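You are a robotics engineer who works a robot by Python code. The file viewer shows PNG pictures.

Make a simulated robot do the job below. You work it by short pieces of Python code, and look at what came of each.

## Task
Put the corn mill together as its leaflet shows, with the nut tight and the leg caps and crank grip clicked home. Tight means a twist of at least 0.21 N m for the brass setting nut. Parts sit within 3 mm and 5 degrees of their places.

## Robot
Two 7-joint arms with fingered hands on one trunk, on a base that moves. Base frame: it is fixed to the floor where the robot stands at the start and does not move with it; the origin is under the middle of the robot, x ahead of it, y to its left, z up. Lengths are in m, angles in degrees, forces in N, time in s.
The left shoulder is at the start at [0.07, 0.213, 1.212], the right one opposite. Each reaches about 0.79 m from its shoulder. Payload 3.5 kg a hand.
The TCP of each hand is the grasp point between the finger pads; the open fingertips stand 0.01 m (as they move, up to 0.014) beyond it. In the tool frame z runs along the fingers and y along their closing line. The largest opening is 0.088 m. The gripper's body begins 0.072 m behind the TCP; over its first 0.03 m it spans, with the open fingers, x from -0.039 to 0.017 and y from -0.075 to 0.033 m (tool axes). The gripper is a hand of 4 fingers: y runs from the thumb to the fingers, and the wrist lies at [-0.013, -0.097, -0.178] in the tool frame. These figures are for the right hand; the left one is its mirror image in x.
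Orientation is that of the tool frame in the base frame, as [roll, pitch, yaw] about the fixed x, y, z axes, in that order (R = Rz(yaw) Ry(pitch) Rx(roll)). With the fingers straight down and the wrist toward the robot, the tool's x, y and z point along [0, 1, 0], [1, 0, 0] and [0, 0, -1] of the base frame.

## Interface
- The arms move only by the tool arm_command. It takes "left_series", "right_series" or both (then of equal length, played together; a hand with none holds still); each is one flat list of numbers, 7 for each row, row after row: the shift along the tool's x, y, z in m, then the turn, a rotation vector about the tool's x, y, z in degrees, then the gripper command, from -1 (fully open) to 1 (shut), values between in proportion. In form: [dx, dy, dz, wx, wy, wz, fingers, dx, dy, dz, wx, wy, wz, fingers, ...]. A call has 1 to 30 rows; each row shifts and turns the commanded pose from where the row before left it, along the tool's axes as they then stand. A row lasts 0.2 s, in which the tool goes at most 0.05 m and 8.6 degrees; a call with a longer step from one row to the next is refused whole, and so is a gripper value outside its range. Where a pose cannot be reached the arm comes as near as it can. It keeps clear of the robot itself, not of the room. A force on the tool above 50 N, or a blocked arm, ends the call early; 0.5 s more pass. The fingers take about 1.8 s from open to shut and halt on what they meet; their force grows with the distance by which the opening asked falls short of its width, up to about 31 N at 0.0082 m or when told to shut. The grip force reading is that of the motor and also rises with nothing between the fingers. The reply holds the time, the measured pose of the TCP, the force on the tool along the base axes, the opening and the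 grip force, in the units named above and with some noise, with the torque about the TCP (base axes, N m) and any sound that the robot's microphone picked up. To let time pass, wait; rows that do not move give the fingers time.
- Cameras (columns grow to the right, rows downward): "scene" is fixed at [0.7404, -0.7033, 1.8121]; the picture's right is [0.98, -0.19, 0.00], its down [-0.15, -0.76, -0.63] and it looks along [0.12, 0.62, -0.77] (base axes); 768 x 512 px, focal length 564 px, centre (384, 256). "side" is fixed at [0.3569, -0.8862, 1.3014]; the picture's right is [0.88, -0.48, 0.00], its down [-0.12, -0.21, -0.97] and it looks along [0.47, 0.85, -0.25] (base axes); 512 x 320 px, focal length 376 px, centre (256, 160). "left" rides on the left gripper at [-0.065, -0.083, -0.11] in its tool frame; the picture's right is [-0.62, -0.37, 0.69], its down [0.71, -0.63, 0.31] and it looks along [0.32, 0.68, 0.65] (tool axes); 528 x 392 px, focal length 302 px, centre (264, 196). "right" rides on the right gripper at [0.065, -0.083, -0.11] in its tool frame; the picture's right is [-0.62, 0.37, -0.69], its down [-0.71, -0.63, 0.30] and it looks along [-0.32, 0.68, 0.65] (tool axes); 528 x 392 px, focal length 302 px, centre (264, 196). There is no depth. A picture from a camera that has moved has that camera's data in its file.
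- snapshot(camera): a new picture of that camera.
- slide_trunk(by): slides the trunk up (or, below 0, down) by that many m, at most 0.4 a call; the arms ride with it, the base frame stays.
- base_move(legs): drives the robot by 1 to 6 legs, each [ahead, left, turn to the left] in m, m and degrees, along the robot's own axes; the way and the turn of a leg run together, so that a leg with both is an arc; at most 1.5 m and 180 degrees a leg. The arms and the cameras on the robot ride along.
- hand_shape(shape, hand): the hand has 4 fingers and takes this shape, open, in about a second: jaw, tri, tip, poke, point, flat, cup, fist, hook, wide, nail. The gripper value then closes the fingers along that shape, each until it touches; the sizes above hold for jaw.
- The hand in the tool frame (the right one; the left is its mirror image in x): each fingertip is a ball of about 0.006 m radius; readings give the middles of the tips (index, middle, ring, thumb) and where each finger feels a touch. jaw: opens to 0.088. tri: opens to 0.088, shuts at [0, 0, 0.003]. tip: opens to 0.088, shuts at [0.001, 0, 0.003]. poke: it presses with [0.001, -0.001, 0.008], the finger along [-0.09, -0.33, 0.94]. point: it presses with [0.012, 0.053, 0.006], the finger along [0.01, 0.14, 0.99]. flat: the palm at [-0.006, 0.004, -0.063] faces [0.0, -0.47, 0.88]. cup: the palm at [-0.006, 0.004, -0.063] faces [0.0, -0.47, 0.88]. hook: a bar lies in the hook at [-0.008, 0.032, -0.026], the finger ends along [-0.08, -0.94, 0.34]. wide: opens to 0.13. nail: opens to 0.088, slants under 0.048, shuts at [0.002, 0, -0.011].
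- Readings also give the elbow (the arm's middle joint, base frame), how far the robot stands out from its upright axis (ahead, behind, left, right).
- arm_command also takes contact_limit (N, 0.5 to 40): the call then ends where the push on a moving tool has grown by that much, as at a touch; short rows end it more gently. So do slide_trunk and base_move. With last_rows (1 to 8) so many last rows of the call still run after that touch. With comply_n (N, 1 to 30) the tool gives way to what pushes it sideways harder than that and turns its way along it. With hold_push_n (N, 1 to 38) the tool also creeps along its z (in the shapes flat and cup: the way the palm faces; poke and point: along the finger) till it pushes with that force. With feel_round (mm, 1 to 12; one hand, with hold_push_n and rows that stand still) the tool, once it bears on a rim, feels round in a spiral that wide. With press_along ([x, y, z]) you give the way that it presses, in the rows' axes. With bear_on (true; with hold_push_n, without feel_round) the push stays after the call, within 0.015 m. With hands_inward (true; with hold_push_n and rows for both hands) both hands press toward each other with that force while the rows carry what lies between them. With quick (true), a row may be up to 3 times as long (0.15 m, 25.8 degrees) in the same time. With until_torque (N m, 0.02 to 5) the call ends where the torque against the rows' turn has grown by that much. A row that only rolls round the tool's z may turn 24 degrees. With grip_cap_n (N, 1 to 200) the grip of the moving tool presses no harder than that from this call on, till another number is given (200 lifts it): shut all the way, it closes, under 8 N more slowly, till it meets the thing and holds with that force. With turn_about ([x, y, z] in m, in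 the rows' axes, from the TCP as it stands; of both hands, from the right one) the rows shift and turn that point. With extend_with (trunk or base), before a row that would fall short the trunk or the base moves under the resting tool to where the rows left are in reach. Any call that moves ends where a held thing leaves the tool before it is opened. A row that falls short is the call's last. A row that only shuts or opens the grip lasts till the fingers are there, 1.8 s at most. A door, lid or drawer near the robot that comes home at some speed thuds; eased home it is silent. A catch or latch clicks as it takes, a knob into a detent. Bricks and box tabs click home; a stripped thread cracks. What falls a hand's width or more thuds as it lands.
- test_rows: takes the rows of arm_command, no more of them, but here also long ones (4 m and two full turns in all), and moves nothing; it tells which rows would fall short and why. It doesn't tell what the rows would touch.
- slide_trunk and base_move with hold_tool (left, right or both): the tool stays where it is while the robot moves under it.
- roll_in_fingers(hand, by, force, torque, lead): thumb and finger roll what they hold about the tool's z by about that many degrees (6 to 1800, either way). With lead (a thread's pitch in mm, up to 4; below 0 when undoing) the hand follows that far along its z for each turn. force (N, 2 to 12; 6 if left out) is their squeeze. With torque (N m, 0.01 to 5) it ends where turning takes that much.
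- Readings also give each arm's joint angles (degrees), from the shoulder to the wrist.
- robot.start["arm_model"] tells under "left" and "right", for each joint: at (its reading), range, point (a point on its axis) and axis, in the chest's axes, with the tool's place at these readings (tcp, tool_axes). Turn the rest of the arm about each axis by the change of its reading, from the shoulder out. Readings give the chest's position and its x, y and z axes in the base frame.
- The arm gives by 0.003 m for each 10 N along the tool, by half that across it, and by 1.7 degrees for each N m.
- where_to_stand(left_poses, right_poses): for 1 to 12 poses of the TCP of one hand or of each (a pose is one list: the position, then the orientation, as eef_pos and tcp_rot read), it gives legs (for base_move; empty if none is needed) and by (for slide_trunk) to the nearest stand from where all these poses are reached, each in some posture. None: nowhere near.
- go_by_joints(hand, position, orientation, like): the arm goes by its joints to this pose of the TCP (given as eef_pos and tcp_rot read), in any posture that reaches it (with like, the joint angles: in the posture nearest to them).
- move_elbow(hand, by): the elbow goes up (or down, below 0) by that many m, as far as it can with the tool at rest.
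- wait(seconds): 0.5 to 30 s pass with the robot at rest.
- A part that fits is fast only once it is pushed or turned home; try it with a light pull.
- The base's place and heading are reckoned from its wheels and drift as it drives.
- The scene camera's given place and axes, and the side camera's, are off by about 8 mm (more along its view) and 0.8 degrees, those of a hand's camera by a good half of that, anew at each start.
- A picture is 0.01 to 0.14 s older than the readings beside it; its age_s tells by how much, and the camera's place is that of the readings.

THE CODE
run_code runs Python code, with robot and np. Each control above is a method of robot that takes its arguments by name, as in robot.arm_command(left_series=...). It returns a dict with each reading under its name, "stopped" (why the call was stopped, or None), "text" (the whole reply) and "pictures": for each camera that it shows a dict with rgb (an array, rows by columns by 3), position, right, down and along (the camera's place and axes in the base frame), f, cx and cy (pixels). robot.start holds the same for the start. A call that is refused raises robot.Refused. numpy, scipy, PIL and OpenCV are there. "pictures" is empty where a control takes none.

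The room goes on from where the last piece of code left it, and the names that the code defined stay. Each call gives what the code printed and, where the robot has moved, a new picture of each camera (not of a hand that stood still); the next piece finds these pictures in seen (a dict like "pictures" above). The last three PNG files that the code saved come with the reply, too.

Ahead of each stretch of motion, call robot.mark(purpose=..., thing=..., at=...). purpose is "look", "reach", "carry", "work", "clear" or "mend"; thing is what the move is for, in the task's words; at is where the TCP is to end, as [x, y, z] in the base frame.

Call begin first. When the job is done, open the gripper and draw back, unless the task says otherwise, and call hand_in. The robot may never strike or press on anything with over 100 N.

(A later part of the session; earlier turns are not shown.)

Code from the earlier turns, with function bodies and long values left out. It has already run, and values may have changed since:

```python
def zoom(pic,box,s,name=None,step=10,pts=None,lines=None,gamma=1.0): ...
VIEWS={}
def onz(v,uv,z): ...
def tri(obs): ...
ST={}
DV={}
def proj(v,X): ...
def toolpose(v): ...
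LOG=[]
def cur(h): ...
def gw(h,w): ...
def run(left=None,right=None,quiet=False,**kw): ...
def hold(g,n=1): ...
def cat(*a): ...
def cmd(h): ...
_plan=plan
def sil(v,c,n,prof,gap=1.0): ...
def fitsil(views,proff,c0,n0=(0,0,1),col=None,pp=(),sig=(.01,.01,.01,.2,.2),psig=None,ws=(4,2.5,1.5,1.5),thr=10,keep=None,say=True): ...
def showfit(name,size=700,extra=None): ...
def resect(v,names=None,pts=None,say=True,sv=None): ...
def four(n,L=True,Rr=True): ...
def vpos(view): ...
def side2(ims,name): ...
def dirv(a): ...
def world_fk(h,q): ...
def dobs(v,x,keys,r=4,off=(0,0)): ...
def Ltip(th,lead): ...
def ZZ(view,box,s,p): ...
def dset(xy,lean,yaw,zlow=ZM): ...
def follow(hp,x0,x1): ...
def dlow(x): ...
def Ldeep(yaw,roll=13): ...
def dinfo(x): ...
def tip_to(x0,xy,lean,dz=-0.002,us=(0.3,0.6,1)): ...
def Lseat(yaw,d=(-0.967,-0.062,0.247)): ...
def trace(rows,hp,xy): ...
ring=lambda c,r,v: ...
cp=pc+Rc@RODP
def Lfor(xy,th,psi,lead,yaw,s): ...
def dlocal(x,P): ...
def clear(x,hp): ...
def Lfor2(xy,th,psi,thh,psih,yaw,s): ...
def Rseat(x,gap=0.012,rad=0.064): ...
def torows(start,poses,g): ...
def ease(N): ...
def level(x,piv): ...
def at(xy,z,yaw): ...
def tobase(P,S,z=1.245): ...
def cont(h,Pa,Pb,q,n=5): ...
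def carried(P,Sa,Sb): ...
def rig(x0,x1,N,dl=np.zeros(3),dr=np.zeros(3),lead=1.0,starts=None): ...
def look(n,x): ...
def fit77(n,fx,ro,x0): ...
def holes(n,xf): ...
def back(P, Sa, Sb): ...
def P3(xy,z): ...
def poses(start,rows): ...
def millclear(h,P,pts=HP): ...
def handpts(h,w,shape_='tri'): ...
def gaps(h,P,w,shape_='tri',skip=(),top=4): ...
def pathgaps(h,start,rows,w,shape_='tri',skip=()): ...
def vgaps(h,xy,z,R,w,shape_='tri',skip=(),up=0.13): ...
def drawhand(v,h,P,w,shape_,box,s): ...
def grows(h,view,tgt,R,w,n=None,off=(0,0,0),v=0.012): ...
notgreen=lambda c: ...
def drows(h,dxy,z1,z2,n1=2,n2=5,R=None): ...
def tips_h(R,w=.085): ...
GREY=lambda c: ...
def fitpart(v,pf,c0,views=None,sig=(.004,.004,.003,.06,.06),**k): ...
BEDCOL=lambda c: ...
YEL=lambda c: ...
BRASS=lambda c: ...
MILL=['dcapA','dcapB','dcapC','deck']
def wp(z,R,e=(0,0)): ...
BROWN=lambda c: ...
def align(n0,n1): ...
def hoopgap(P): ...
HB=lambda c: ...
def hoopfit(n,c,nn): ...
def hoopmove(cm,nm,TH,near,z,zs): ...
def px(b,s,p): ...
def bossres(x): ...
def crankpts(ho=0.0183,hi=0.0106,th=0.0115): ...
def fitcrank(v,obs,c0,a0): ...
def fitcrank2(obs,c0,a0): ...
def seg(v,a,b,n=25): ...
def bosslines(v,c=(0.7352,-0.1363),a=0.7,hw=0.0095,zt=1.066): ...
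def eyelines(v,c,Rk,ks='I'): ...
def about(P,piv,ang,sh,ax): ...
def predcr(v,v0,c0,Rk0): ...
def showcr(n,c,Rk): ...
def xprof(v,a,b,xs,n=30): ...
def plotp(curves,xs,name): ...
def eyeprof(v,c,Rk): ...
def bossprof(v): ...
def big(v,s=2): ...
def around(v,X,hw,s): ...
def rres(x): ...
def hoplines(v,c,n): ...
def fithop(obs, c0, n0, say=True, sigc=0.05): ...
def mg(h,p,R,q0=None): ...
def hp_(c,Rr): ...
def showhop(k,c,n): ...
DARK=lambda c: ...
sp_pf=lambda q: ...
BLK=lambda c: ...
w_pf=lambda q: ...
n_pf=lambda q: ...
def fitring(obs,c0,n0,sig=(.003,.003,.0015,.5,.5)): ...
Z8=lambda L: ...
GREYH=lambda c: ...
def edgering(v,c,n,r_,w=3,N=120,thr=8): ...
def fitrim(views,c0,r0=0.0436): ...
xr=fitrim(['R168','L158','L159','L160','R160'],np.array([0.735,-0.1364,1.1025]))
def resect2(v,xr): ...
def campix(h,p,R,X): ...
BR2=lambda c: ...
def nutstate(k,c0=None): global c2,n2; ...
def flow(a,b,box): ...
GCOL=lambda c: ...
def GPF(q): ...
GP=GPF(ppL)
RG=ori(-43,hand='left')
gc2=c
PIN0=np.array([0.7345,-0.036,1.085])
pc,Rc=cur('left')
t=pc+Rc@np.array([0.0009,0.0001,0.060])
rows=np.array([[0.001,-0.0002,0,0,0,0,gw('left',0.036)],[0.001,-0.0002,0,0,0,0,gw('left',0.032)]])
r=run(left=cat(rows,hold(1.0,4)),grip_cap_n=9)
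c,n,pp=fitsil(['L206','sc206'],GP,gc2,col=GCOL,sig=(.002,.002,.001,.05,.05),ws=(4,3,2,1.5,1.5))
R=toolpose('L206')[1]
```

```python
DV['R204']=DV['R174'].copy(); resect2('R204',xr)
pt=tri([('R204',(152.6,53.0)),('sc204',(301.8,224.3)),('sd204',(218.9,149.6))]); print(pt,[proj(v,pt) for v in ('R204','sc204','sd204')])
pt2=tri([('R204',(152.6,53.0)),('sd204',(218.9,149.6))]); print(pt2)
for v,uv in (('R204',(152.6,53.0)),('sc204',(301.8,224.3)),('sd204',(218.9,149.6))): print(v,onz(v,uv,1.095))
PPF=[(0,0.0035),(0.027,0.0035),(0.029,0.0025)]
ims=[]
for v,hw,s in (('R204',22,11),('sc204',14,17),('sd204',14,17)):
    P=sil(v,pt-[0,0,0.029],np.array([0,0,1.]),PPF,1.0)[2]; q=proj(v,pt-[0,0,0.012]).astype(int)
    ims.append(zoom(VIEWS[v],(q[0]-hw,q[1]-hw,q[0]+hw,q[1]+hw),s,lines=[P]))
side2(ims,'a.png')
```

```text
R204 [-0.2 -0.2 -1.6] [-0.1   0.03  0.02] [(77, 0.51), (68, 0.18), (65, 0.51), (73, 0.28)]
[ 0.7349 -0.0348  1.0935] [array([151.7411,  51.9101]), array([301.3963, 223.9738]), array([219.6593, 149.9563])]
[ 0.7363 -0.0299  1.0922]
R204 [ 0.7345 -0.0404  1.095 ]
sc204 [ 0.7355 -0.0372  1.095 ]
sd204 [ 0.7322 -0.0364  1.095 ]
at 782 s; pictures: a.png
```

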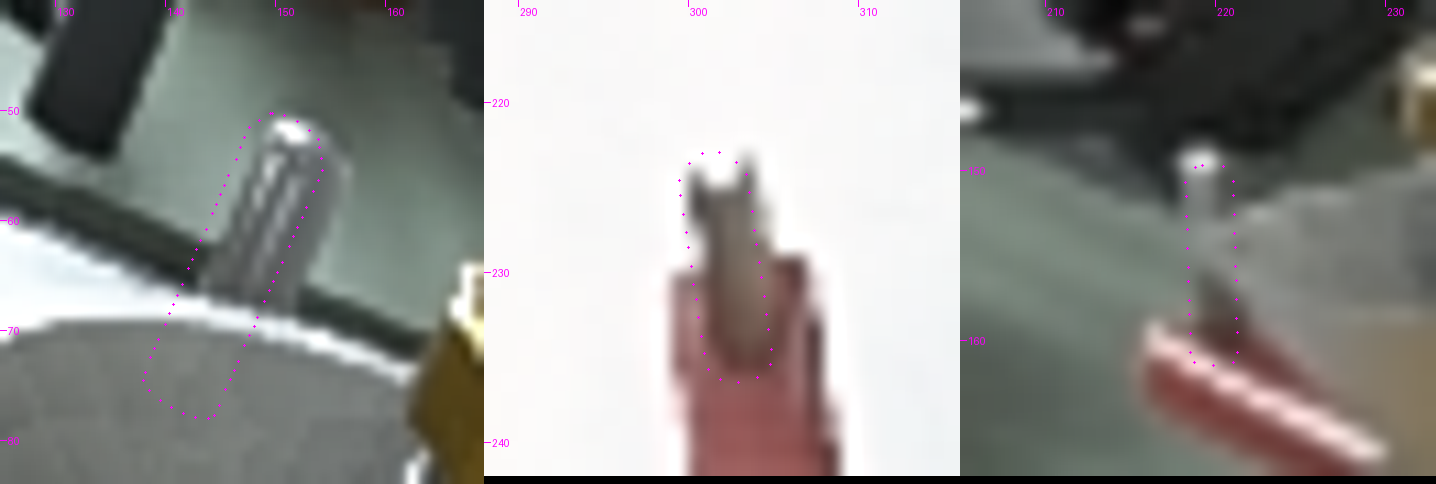

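```python
pc,Rc=cmd('left'); hov=np.array([0.7355,-0.035,1.1365])
robot.mark(purpose='carry',thing='crank grip',at=list(map(float,hov)))
r1=_plan('left',[(pc+[0,0,0.012],Rc)],start=(pc,Rc),n=2,ease=False); r1[0,:3]*=0.6; r1[1,:3]*=1.4
p1=pc+[0,0,0.012]
r2=_plan('left',[(pc+[-0.002,-0.002,0.08],Rc),(np.array([0.81,0.03,1.11]),RG),(np.array([0.755,-0.018,1.146]),RG),(hov,RG)],start=(p1,Rc),v=0.02)
rows=cat(hold(1.0,2),r1,r2,hold(1.0,1)); print(len(rows),pathgaps('left',(pc,Rc),rows,0.02,'tri',skip=('grip','mat')))
print(np.round([P[0] for P in poses((pc,Rc),rows)],3))
r=run(left=rows,grip_cap_n=9)
print(ST['left_fingertips'],r.get('left_touch'))
four('207')
side2([zoom(VIEWS['L207'],(230,200,400,320),5,step=20),zoom(VIEWS['R207'],(115,0,205,90),6.6)],'a.png')
side2([zoom(VIEWS['sc207'],(280,195,325,245),12),zoom(VIEWS['sd207'],(198,120,243,170),12)],'b.png')
```

```text
23 [(33, 'cpin', 21), (40, 'rack2', 0), (44, 'rack3', 0), (47, 'hopr', 21), (61, 'carm1', 21)]
[[ 0.841  0.059  0.901]
 [ 0.841  0.059  0.901]
 [ 0.841  0.059  0.904]
 [ 0.841  0.059  0.913]
 [ 0.841  0.059  0.919]
 [ 0.841  0.059  0.934]
 [ 0.84   0.059  0.953]
 [ 0.839  0.058  0.972]
 [ 0.838  0.057  0.992]
 [ 0.836  0.055  1.012]
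 [ 0.833  0.052  1.033]
 [ 0.829  0.048  1.053]
 [ 0.824  0.043  1.072]
 [ 0.819  0.038  1.09 ]
 [ 0.813  0.033  1.105]
 [ 0.806  0.026  1.116]
 [ 0.794  0.016  1.128]
 [ 0.78   0.003  1.138]
 [ 0.764 -0.01   1.145]
 [ 0.751 -0.022  1.145]
 [ 0.74  -0.031  1.14 ]
 [ 0.736 -0.035  1.136]
 [ 0.736 -0.035  1.136]]
t 787.3 stopped None
  > left joints allow a turn about the tool's z of: [170.0, -90.0]
  left [0.734, -0.0347, 1.1369] [179.9, -0.1, 47.1] F [1.1, 0.2, 0.3] T [-0.03, 0.03, 0.02] w 0.0154 g 6.7 q [138.0, 26.2, 54.6, 114.3, 34.7, -6.9, -39.9] el [0.5247, 0.2539, 1.4392]
   cam-tcp [ 0.7351 -0.0351  1.1348] [179.98  -0.03  46.99]
[[-0.0079, 0.013, 0.0031], [0.008, 0.0131, 0.0022], [0.0211, -0.0035, -0.0538], [-0.001, -0.0151, 0.0026]] [[-0.0067, 0.01, 0.0028], [0.0051, 0.0092, 0.0028], None, [-0.0012, -0.0093, 0.0031]]
at 787 s; pictures: scene, left, side, a.png, b.png
```

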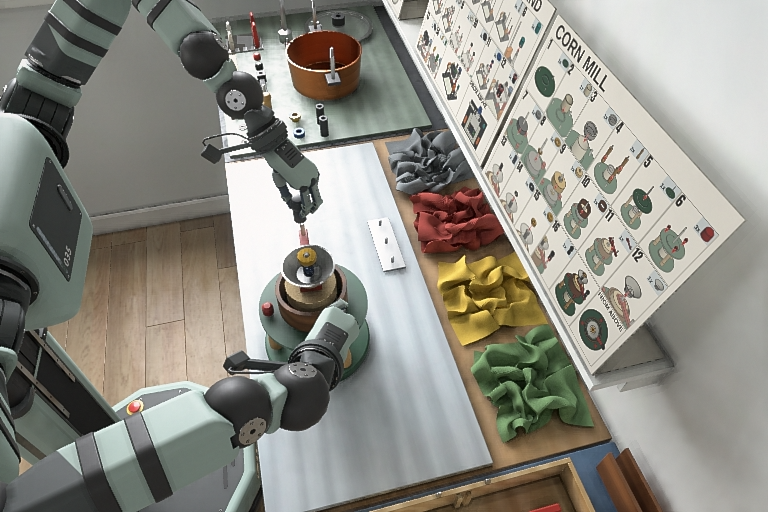

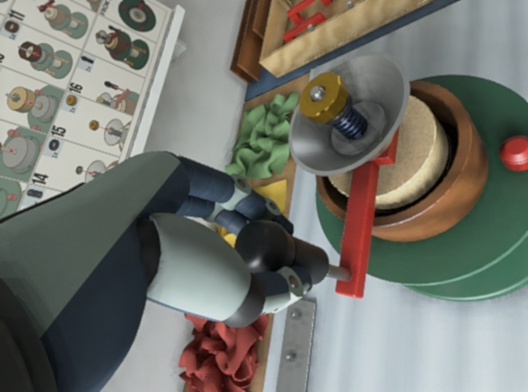

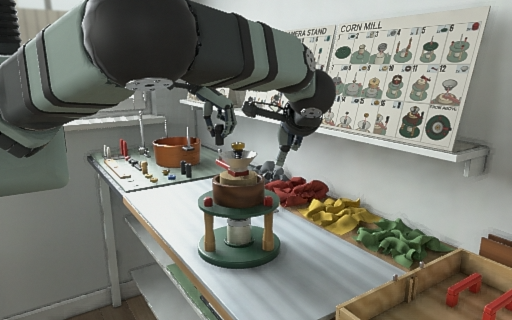

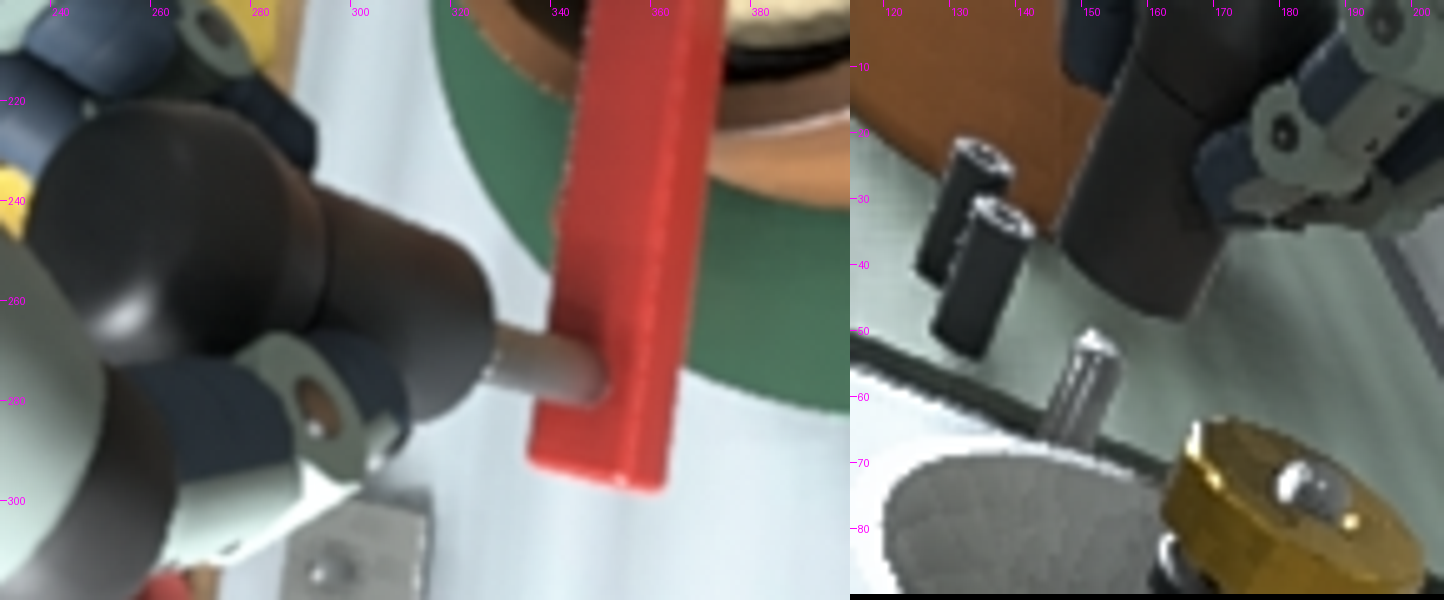

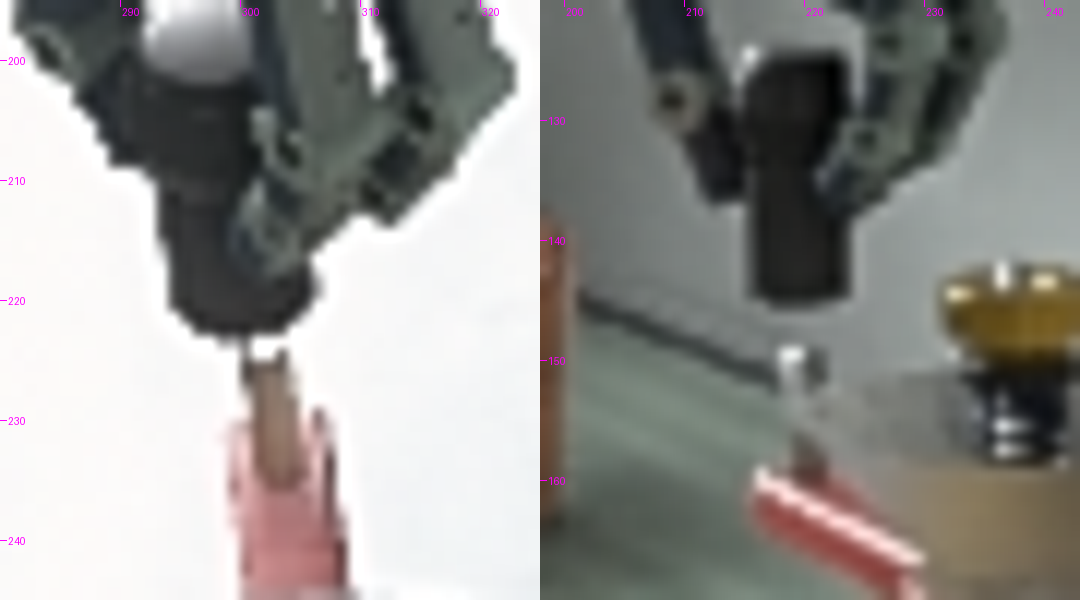

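```python
def gstate(k,c0=None,pin=True):
    global cg,ng,cp,npn
    v='L'+k; resect(v,MILL,say=False); resect2(v,xr); DV['R'+k]=DV['R174'].copy(); resect2('R'+k,xr)
    R=toolpose(v)[1]; p=vpos(v); c=p+R@np.array([0,0,0.028]) if c0 is None else c0; print('tcp',p)
    DK=lambda c:(c.max(-1)<95)&(c.max(-1)-c.min(-1)<22)
    cg,ng,_=fitsil([v,'R'+k,'sd'+k,'sc'+k],GP,c,sig=(.002,.002,.003,.1,.1),col=DK,ws=(3,2,1.5,1.5)); print('in tool',R.T@(cg-p),R.T@ng)
    showfit('a.png',size=400)
gstate('207')
PPF=lambda q:[(0,q[0]),(q[1]-0.002,q[0]),(q[1],q[0]-0.0015)]
def kp(v,e,t,a):
    return np.ones(len(e),bool)
GREY=lambda c:(c.max(-1)-c.min(-1)<45)
def keep_pin(v,e,t,a):
    if v[0]=='L': return e[:,0]>331
    if v[0]=='R': return e[:,1]<65
    return np.ones(len(e),bool)
cp,npn,ppp=fitsil(['L207','R207','sc207'],PPF,np.array([0.7355,-0.035,1.066]),pp=(0.004,0.028),psig=[.001,.003],sig=(.002,.002,.0015,.01,.01),keep=keep_pin,ws=(3,2,1.5,1.5),thr=6)
showfit('b.png',size=500)
print('pin top',cp+npn*ppp[1],'grip bottom',cg, 'd',(cp+npn*ppp[1]-cg)*1e3)
```

```text
L207 [ 0.5 -2.1 -2.3] [-0.11  0.03 -0.09] [(72, 0.23), (12, 0.17), (58, 0.44), (102, 0.1)]
R207 [-0.2 -0.2 -1.6] [-0.11  0.01  0.03] [(70, 0.47), (72, 0.12), (62, 0.53), (79, 0.31)]
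tcp [ 0.7356 -0.0372  1.1325]
c [ 0.735  -0.0377  1.106 ] lean [-1.81 -1.82] pp [] +- [0.16 0.13 0.26 0.4  0.43]
    {'L207': (92, 0.13), 'R207': (34, 0.41), 'sd207': (35, 0.6), 'sc207': (29, 0.39)}
in tool [-0.0009 -0.0001  0.0265] [-0.0441 -0.0011 -0.999 ]
c [ 0.736  -0.037   1.0672] lean [-0.03 -0.03] pp [0.0039 0.0276] +- [0.23 0.15 0.56 0.53 0.51]
    {'L207': (44, 0.28), 'R207': (30, 0.15), 'sc207': (29, 0.19)}
pin top [ 0.736  -0.037   1.0948] grip bottom [ 0.735  -0.0377  1.106 ] d [  1.0463   0.6925 -11.2126]
at 787 s; pictures: a.png, b.png
```

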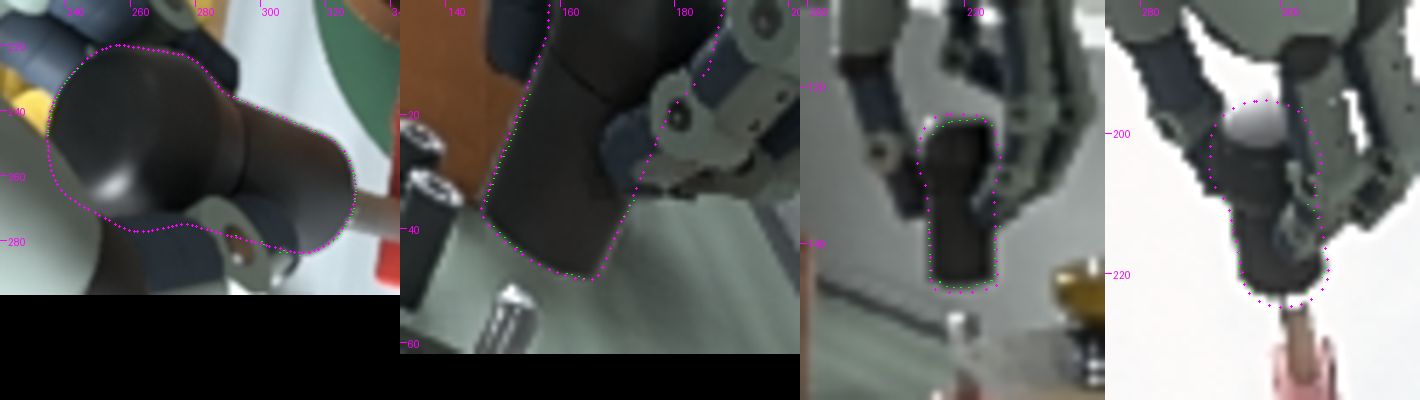

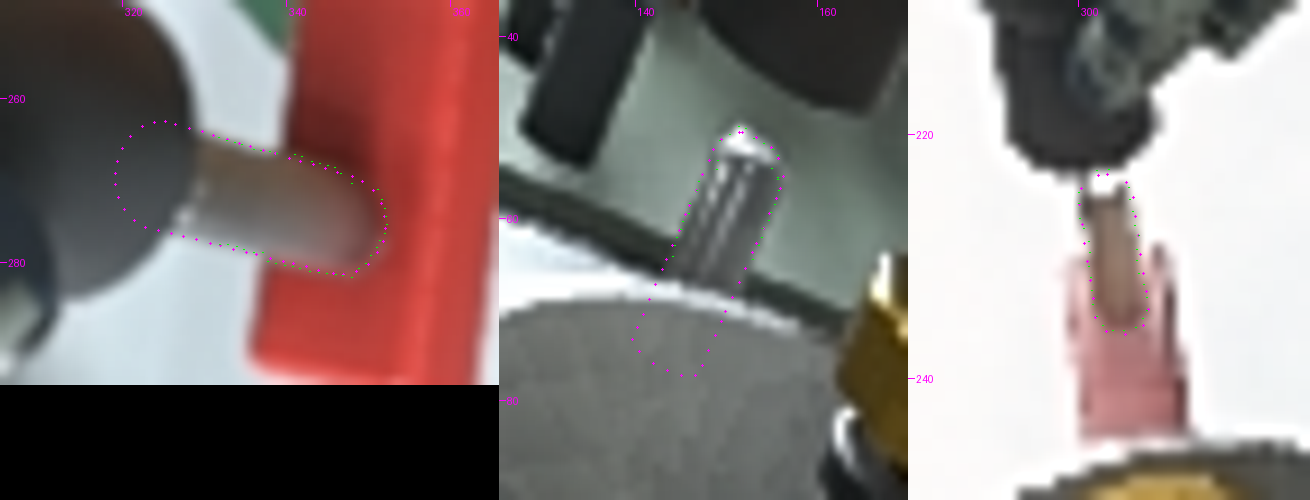

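```python
pc,Rc=cmd('left'); ptop=cp+npn*ppp[1]
ax=np.cross(ng,[0,0,1.]); ang=np.degrees(np.arcsin(np.linalg.norm(ax))); ax/=np.linalg.norm(ax)
piv=pc+(cg-vpos('L207'))
d=np.r_[(ptop-cg)[:2],-0.005]
P1=about((pc,Rc),piv,ang*0.9,d,ax)
P2=(P1[0]+[0,0,-0.009],P1[1]); P3_=(P1[0]+[0,0,-0.024],P1[1])
rows=cat(_plan('left',[P1],start=(pc,Rc),n=3,ease=False),_plan('left',[P2],start=P1,n=4,ease=False),_plan('left',[P3_],start=P2,n=4,ease=False))
print(np.round(rows,4))
robot.mark(purpose='carry',thing='crank grip',at=list(map(float,P3_[0])))
r=run(left=rows,contact_limit=2.5)
print(ST['left_fingertips'],r.get('left_touch'))
gstate('208')
side2([zoom(VIEWS['L208'],(230,200,400,320),5,step=20),zoom(VIEWS['R208'],(115,0,205,90),6.6)],'b.png')
```

```text
[[ 0.0008  0.0001  0.0017  0.0245 -0.7679 -0.      1.    ]
 [ 0.0008  0.0001  0.0017  0.0245 -0.7679 -0.      1.    ]
 [ 0.0008  0.0001  0.0017  0.0245 -0.7679 -0.      1.    ]
 [ 0.0001  0.      0.0022  0.     -0.      0.      1.    ]
 [ 0.0001  0.      0.0022  0.      0.      0.      1.    ]
 [ 0.0001  0.      0.0022  0.      0.      0.      1.    ]
 [ 0.0001  0.      0.0022  0.      0.      0.      1.    ]
 [ 0.0002  0.      0.0037  0.     -0.      0.      1.    ]
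 [ 0.0002  0.      0.0037  0.      0.      0.      1.    ]
 [ 0.0002  0.      0.0037  0.      0.      0.      1.    ]
 [ 0.0002  0.      0.0037  0.      0.      0.      1.    ]]
t 789.9 stopped None
  > left joints allow a turn about the tool's z of: [170.0, -100.0]
  left [0.7379, -0.0334, 1.1087] [-179.9, 2.0, 47.0] F [-0.2, 0.0, -0.8] T [0.04, 0.05, -0.03] w 0.0154 g 6.6 q [134.0, 26.8, 52.9, 114.2, 31.9, -4.5, -41.3] el [0.54, 0.2593, 1.4223]
   cam-tcp [ 0.7374 -0.034   1.1065] [-179.78    2.25   46.98]
[[-0.0079, 0.013, 0.0031], [0.008, 0.0131, 0.0022], [0.0211, -0.0035, -0.0538], [-0.001, -0.0151, 0.0026]] [[-0.0062, 0.0096, 0.0033], [0.0055, 0.0095, 0.0031], None, [-0.0011, -0.0095, 0.0026]]
Traceback (most recent call last):
  File "code330", line 12, in <module>
    gstate('208')
    ~~~~~~^^^^^^^
  File "code329", line 3, in gstate
    v='L'+k; resect(v,MILL,say=False); resect2(v,xr); DV['R'+k]=DV['R174'].copy(); resect2('R'+k,xr)
             ~~~~~~^^^^^^^^^^^^^^^^^^
  File "code36", line 17, in resect
    c,n,pf,col=BODY[k]; Rv,tv=pose(v)
                              ~~~~^^^
  File "code12", line 21, in pose
    v=VIEWS[v] if isinstance(v,str) else v
      ~~~~~^^^
KeyError: 'L208'
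at 790 s; pictures: scene, left, side
```

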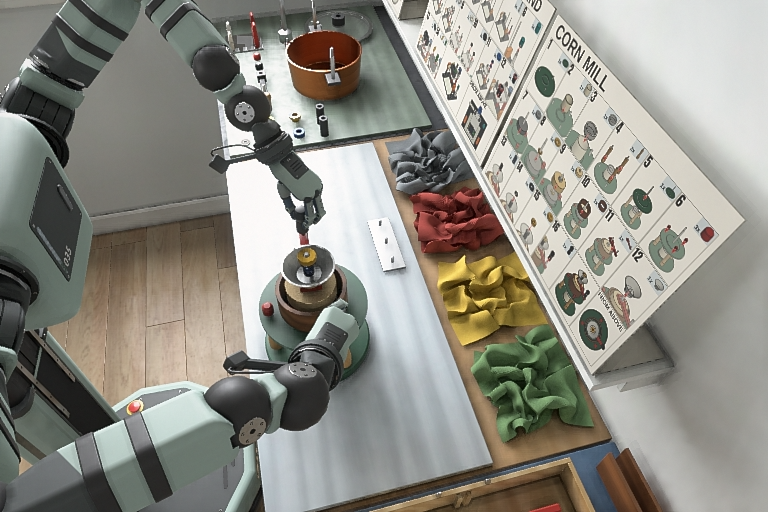

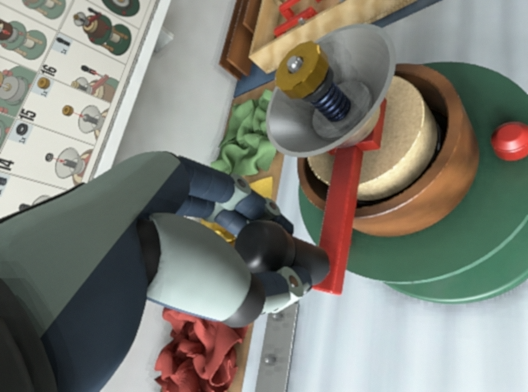

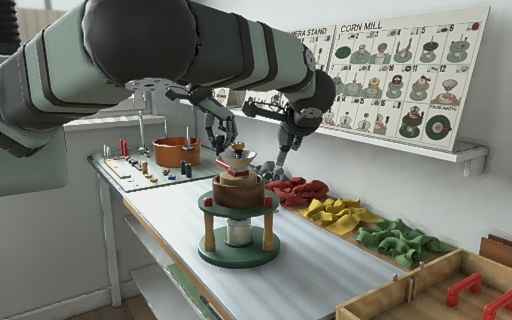

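```python
four('208'); gstate('208')
side2([zoom(VIEWS['L208'],(230,200,400,320),5,step=20),zoom(VIEWS['R208'],(115,0,205,90),6.6)],'b.png')
print([ (l.get('t'),l.get('stopped')) for l in LOG if 'click' in str(l.get('text')) or 'snap' in str(l.get('text'))])
for l in LOG:
    if 'click' in str(l.get('text')) or 'snap' in str(l.get('text')):
        print([x for x in l['text'].split('\n') if 'click' in x or 'snap' in x], l.get('left_wrist_force'), l.get('right_wrist_force'))
```

```text
L208 [ 0.4 -2.3 -2.1] [-0.07 -0.05 -0.11] [(76, 0.28), (11, 0.43), (56, 0.25), (98, 0.11)]
R208 [-0.2 -0.3 -1.5] [-0.09  0.05  0.02] [(74, 0.58), (68, 0.15), (63, 0.5), (76, 0.34)]
tcp [ 0.7378 -0.0363  1.1044]
c [ 0.7362 -0.0372  1.0779] lean [ 0.52 -1.09] pp [] +- [0.15 0.17 0.27 0.46 0.51]
    {'L208': (76, 0.18), 'R208': (34, 0.14), 'sd208': (23, 0.35), 'sc208': (33, 0.36)}
in tool [-0.0007 -0.0005  0.0265] [-0.047   0.0158 -0.9988]
[(333.0, None), (351.0, None)]
['heard: snap, snap'] [-0.7, -0.3, 8.0] [0.5, -0.9, 7.2]
['heard: snap'] [0.0, 1.5, 0.1] [0.1, 0.8, 2.5]
at 790 s; pictures: a.png, b.png
```

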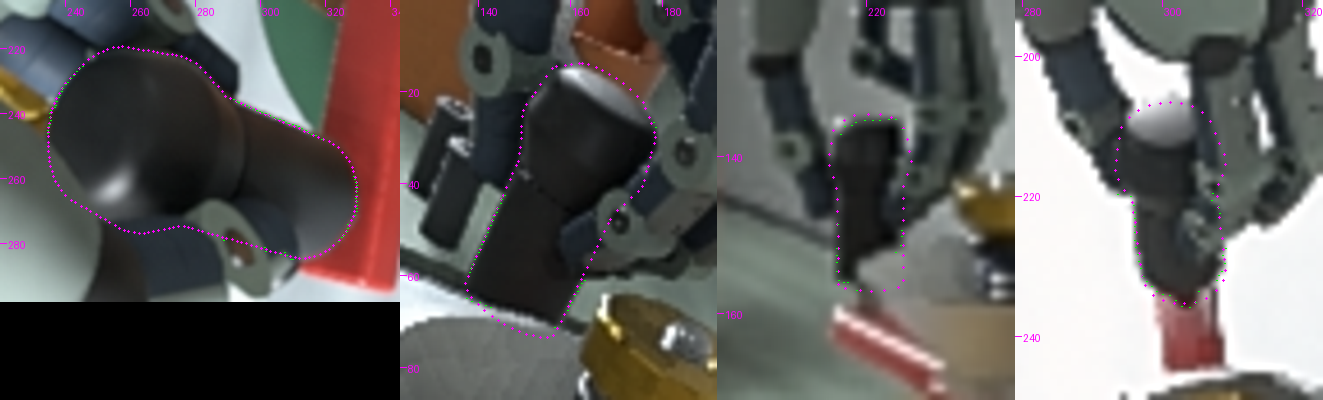

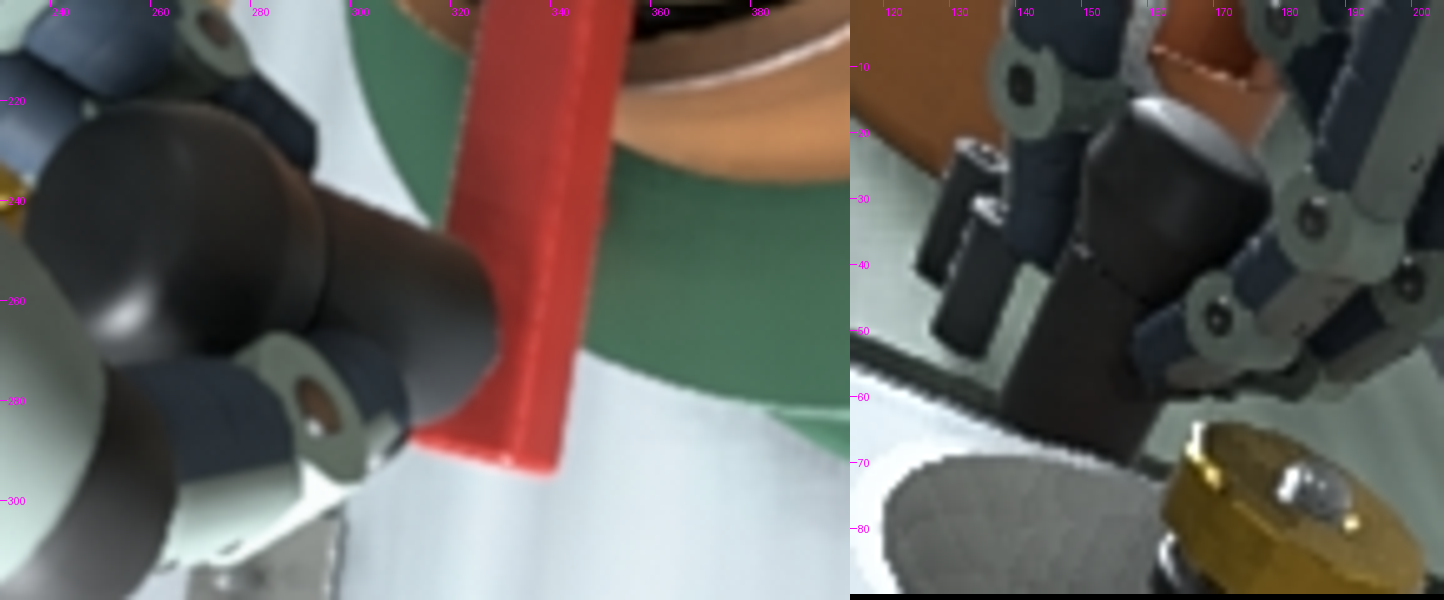

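```python
pc,Rc=cmd('left')
t=pc+[0,0,-0.0155]
robot.mark(purpose='work',thing='crank grip',at=list(map(float,pc+[0,0,-0.012])))
dz=[0.002,0.002,0.002]+[0.001]*10
rows=np.array([np.r_[Rc.T@np.array([0,0,-z]),0,0,0,1.0] for z in dz])
r=run(left=rows,contact_limit=8,grip_cap_n=16)
print(ST['left_fingertips'],r.get('left_touch'))
four('209'); gstate('209')
side2([zoom(VIEWS['L209'],(230,200,400,320),5,step=20),zoom(VIEWS['sd209'],(198,125,243,175),12)],'b.png')
```

```text
t 793.4 stopped stopped in row 13 (left hand): the force on the tool changed by as much as was asked; the commanded pose now lies on the row's line, as far along as the tool got
  > left joints allow a turn about the tool's z of: [170.0, -100.0]
  > heard: snap
  > stopped in row 13 (left hand): the force on the tool changed by as much as was asked; the commanded pose now lies on the row's line, as far along as the tool got
  left [0.738, -0.0335, 1.0949] [-179.9, 2.0, 47.0] F [-1.2, 1.2, 1.7] T [0.02, 0.03, -0.01] w 0.013 g 16.1 q [131.9, 27.0, 53.3, 114.2, 32.1, -2.7, -42.2] el [0.5411, 0.2567, 1.4134]
   cam-tcp [ 0.7377 -0.0327  1.096 ] [-179.76    2.17   47.05]
[[-0.0074, 0.012, 0.0031], [0.008, 0.0112, 0.0023], [0.0211, -0.0035, -0.0538], [-0.0002, -0.0141, 0.0021]] [[-0.0077, 0.0092, 0.0034], [0.0064, 0.008, 0.0031], None, [-0.001, -0.0109, 0.0036]]
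L209 [-0.6 -0.7  0. ] [-0.03 -0.08 -0.05] [(81, 0.71), (17, 0.5), (54, 0.49), (48, 0.08)]
R209 [-0.2 -0.2 -1.7] [-0.09  0.04  0.03] [(75, 0.52), (72, 0.16), (64, 0.55), (73, 0.35)]
tcp [ 0.7371 -0.0334  1.096 ]
c [ 0.7369 -0.0349  1.0682] lean [ 0.18 -0.45] pp [] +- [0.19 0.21 0.33 0.45 0.63]
    {'L209': (67, 0.15), 'R209': (10, 0.12), 'sd209': (21, 0.43), 'sc209': (33, 0.43)}
in tool [-0.0002  0.001   0.0279] [-0.0414  0.0034 -0.9991]
at 793 s; pictures: scene, left, side, a.png, b.png
```

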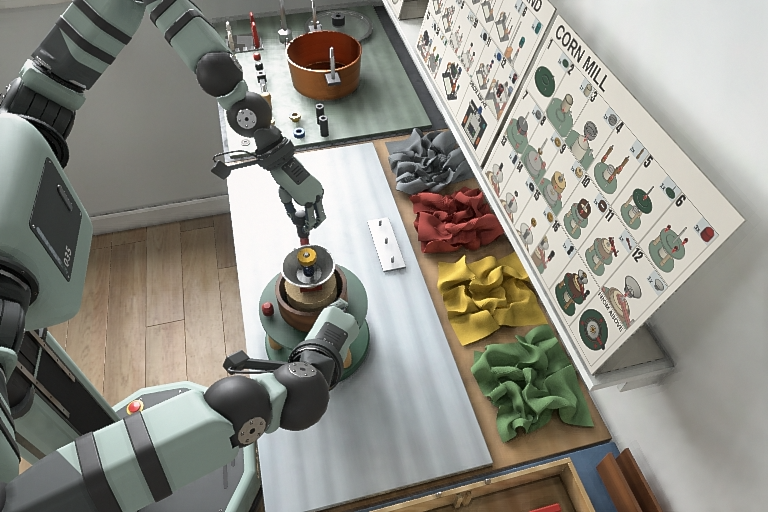

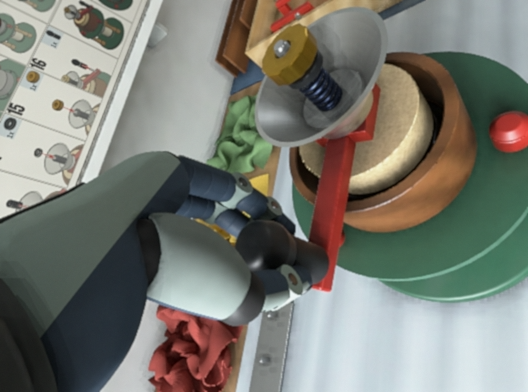

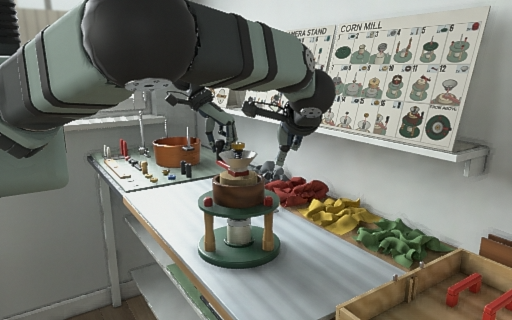

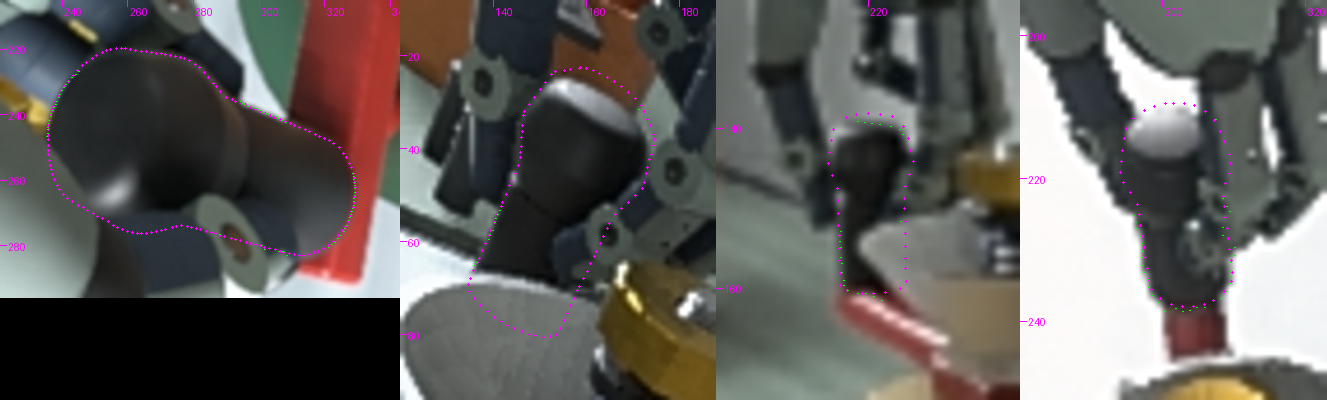

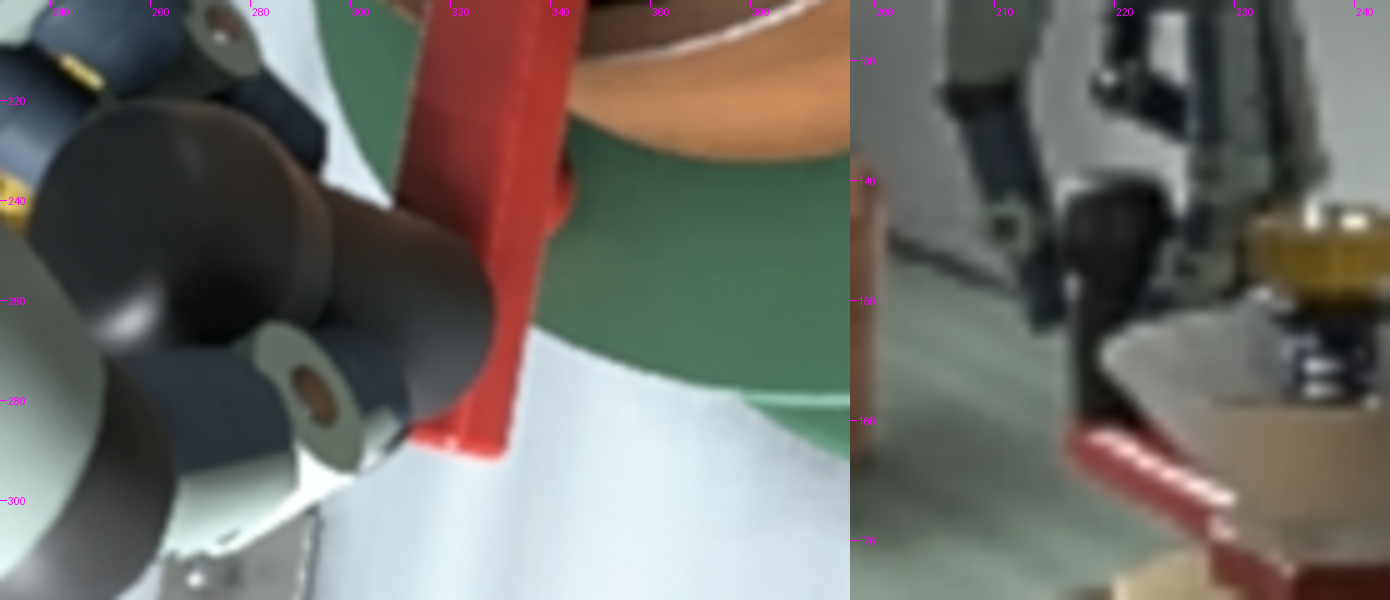

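```python
pc,Rc=cmd('left')
robot.mark(purpose='work',thing='crank grip',at=list(map(float,pc+[0,0,0.005])))
rows=np.array([np.r_[Rc.T@np.array([0,0,0.0008]),0,0,0,1.0] for i in range(11)])
r=run(left=rows,contact_limit=4)
print(ST['left_fingertips'],r.get('left_touch'))
four('210'); gstate('210')
side2([zoom(VIEWS[v],(205,130,265,180),8) for v in ('sd207','sd209','sd210')],'b.png')
side2([zoom(VIEWS[v],(110,10,230,140),4) for v in ('R207','R209','R210')],'c.png')
```

```text
t 795.0 stopped stopped in row 6 (left hand): the force on the tool changed by as much as was asked; the commanded pose now lies on the row's line, as far along as the tool got
  > left joints allow a turn about the tool's z of: [170.0, -100.0]
  > stopped in row 6 (left hand): the force on the tool changed by as much as was asked; the commanded pose now lies on the row's line, as far along as the tool got
  left [0.7381, -0.0327, 1.0969] [-180.0, 2.2, 46.9] F [0.6, 0.8, -2.7] T [-0.06, -0.03, -0.01] w 0.0129 g 15.5 q [132.2, 27.2, 53.3, 114.6, 32.1, -2.8, -42.2] el [0.5398, 0.2594, 1.4139]
   cam-tcp [ 0.7369 -0.0321  1.0964] [-179.81    2.25   46.99]
[[-0.0071, 0.0123, 0.0036], [0.008, 0.0112, 0.0023], [0.0211, -0.0035, -0.0538], [0.0002, -0.0142, 0.0019]] [[-0.0054, 0.0095, 0.0024], [0.0061, 0.0075, 0.0026], None, [-0.0006, -0.01, 0.0015]]
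L210 [ 0.1 -1.   0.3] [-0.06 -0.04 -0.06] [(57, 0.34), (17, 0.67), (64, 0.56), (49, 0.07)]
R210 [-0.1 -0.2 -1.6] [-0.09  0.04  0.03] [(70, 0.59), (64, 0.17), (61, 0.5), (82, 0.29)]
tcp [ 0.737  -0.0332  1.0967]
c [ 0.7367 -0.0348  1.0685] lean [-0.13 -0.37] pp [] +- [0.2  0.22 0.35 0.45 0.64]
    {'L210': (67, 0.12), 'R210': (12, 0.21), 'sd210': (21, 0.26), 'sc210': (32, 0.54)}
in tool [-0.0003  0.001   0.0283] [-0.0454 -0.0005 -0.999 ]
at 795 s; pictures: scene, side, a.png, b.png, c.png
```

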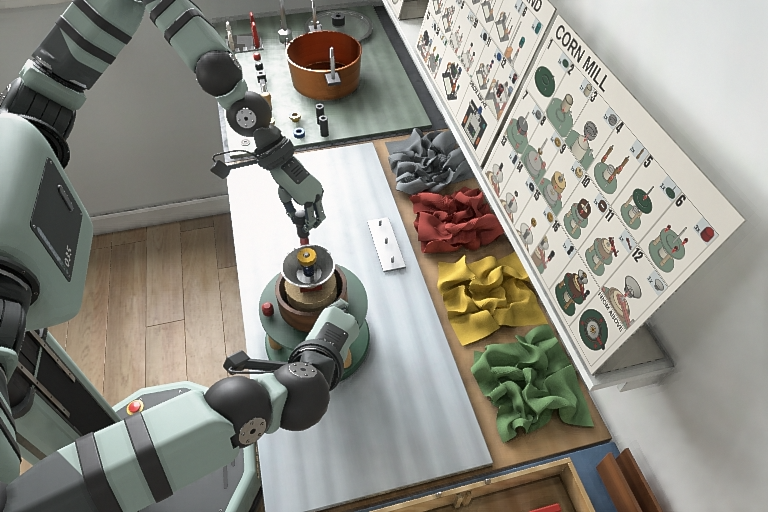

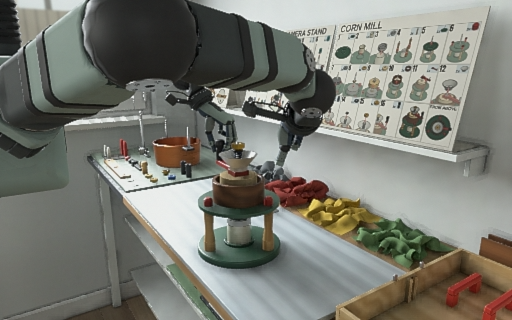

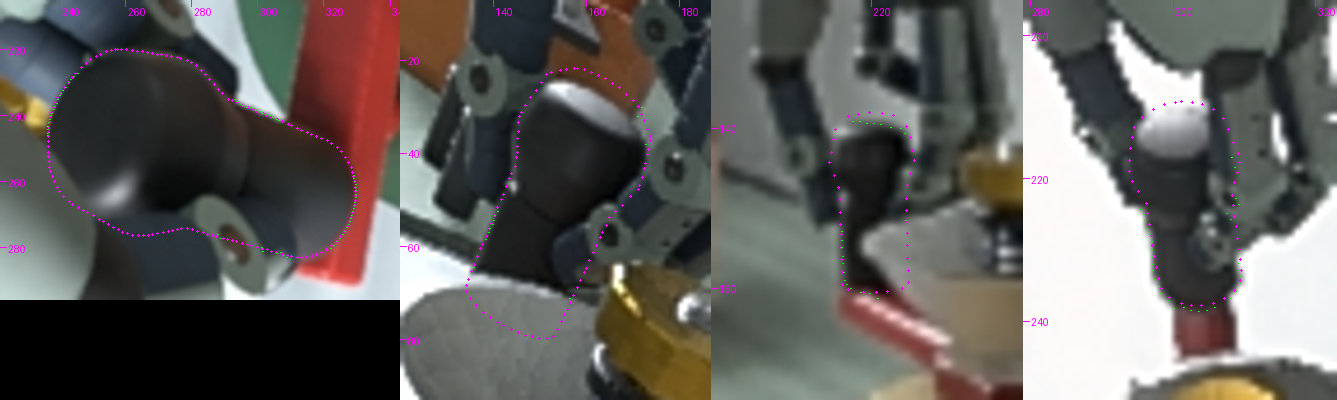

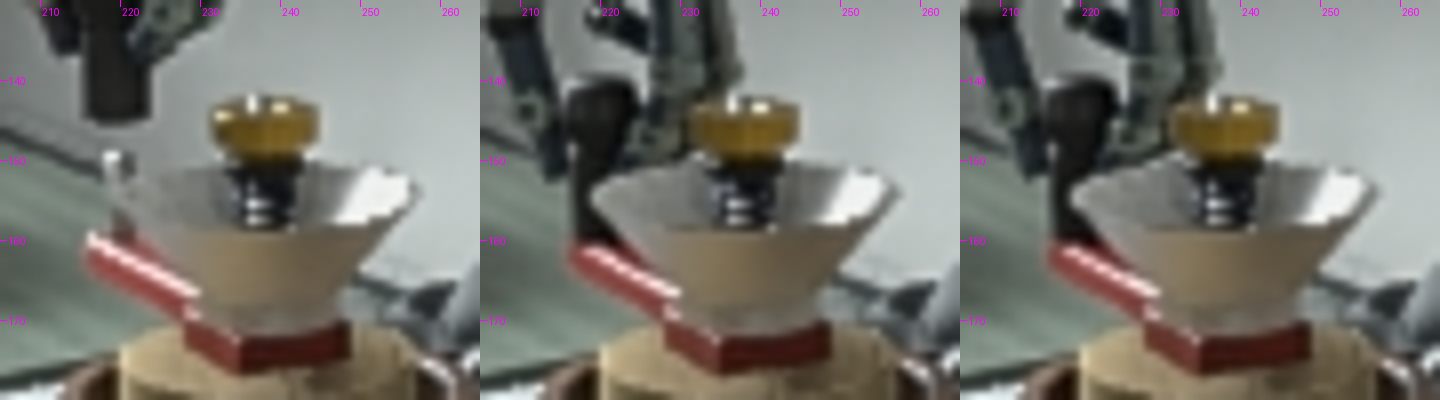

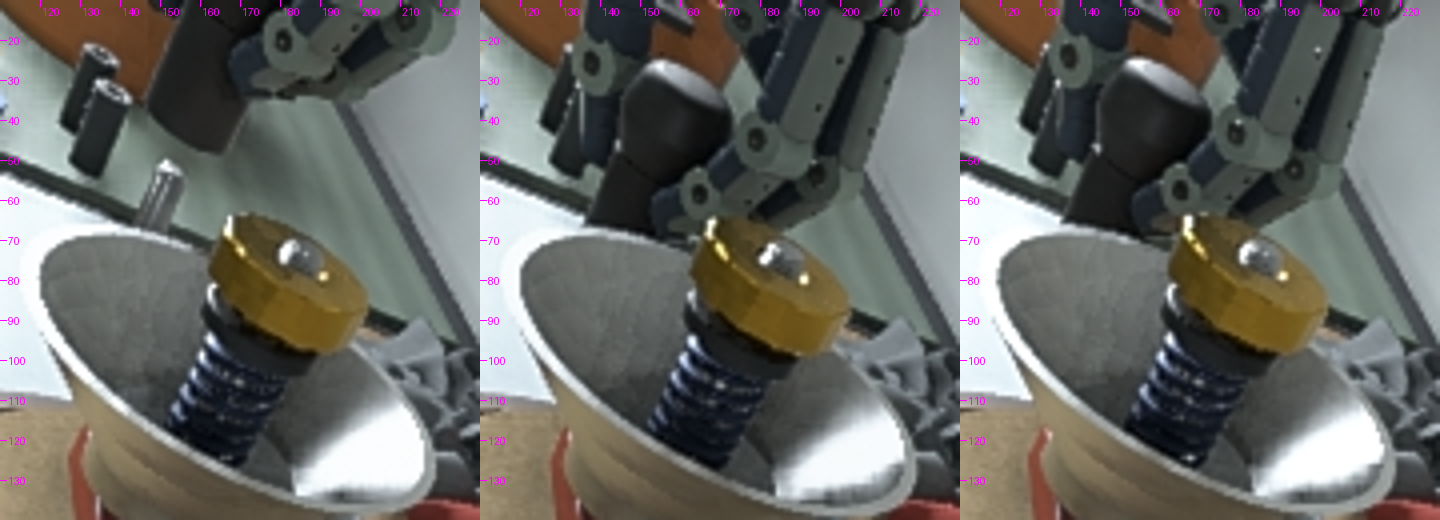

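```python
pc,Rc=cmd('left'); g1=gw('left',0.050)
t=pc+[-0.004,0.006,0.060]
robot.mark(purpose='clear',thing='crank grip',at=list(map(float,t)))
r=run(left=hold(g1,1))
print(ST['left_fingertips'])
if ST['left_width']>0.04:
    rows=_plan('left',[(pc+[0,0,0.035],Rc),(t,Rc)],start=(pc,Rc),v=0.015,g=-1.0,gspan=(0.5,1.0))
    r=run(left=rows)
    four('211')
    side2([zoom(VIEWS[v],(205,130,265,180),8) for v in ('sd207','sd210','sd211')],'b.png')
    zoom(VIEWS['L211'],(228,60,528,392),3,'a.png',step=20)
    zoom(VIEWS['R211'],(0,0,260,350),3,'c.png',step=20)
```

```text
t 796.8 stopped None
  > left joints allow a turn about the tool's z of: [170.0, -100.0]
  left [0.7377, -0.0351, 1.0977] [-179.9, 2.1, 47.0] F [0.7, -0.4, -0.4] T [0.0, 0.03, 0.0] w 0.0495 g 0.0 q [132.1, 27.0, 53.3, 114.4, 32.1, -2.9, -42.0] el [0.5422, 0.2574, 1.414]
   cam-tcp [ 0.7363 -0.0344  1.097 ] [-179.79    2.13   46.95]
[[-0.0081, 0.0304, 0.0024], [0.0074, 0.0305, 0.0029], [0.0218, -0.0052, -0.0468], [-0.001, -0.0323, 0.0034]]
t 798.7 stopped None
  > left joints allow a turn about the tool's z of: [190.0, -100.0]
  left [0.7333, -0.0277, 1.1573] [-179.9, 2.2, 47.1] F [0.0, -0.1, -0.2] T [-0.02, 0.04, 0.0] w 0.0812 g 0.2 q [140.0, 28.6, 55.4, 113.0, 35.3, -12.1, -40.2] el [0.5113, 0.2647, 1.4419]
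   cam-tcp [ 0.7328 -0.0272  1.1556] [-179.71    2.16   46.97]
at 799 s; pictures: scene, left, side, b.png, a.png, c.png
```

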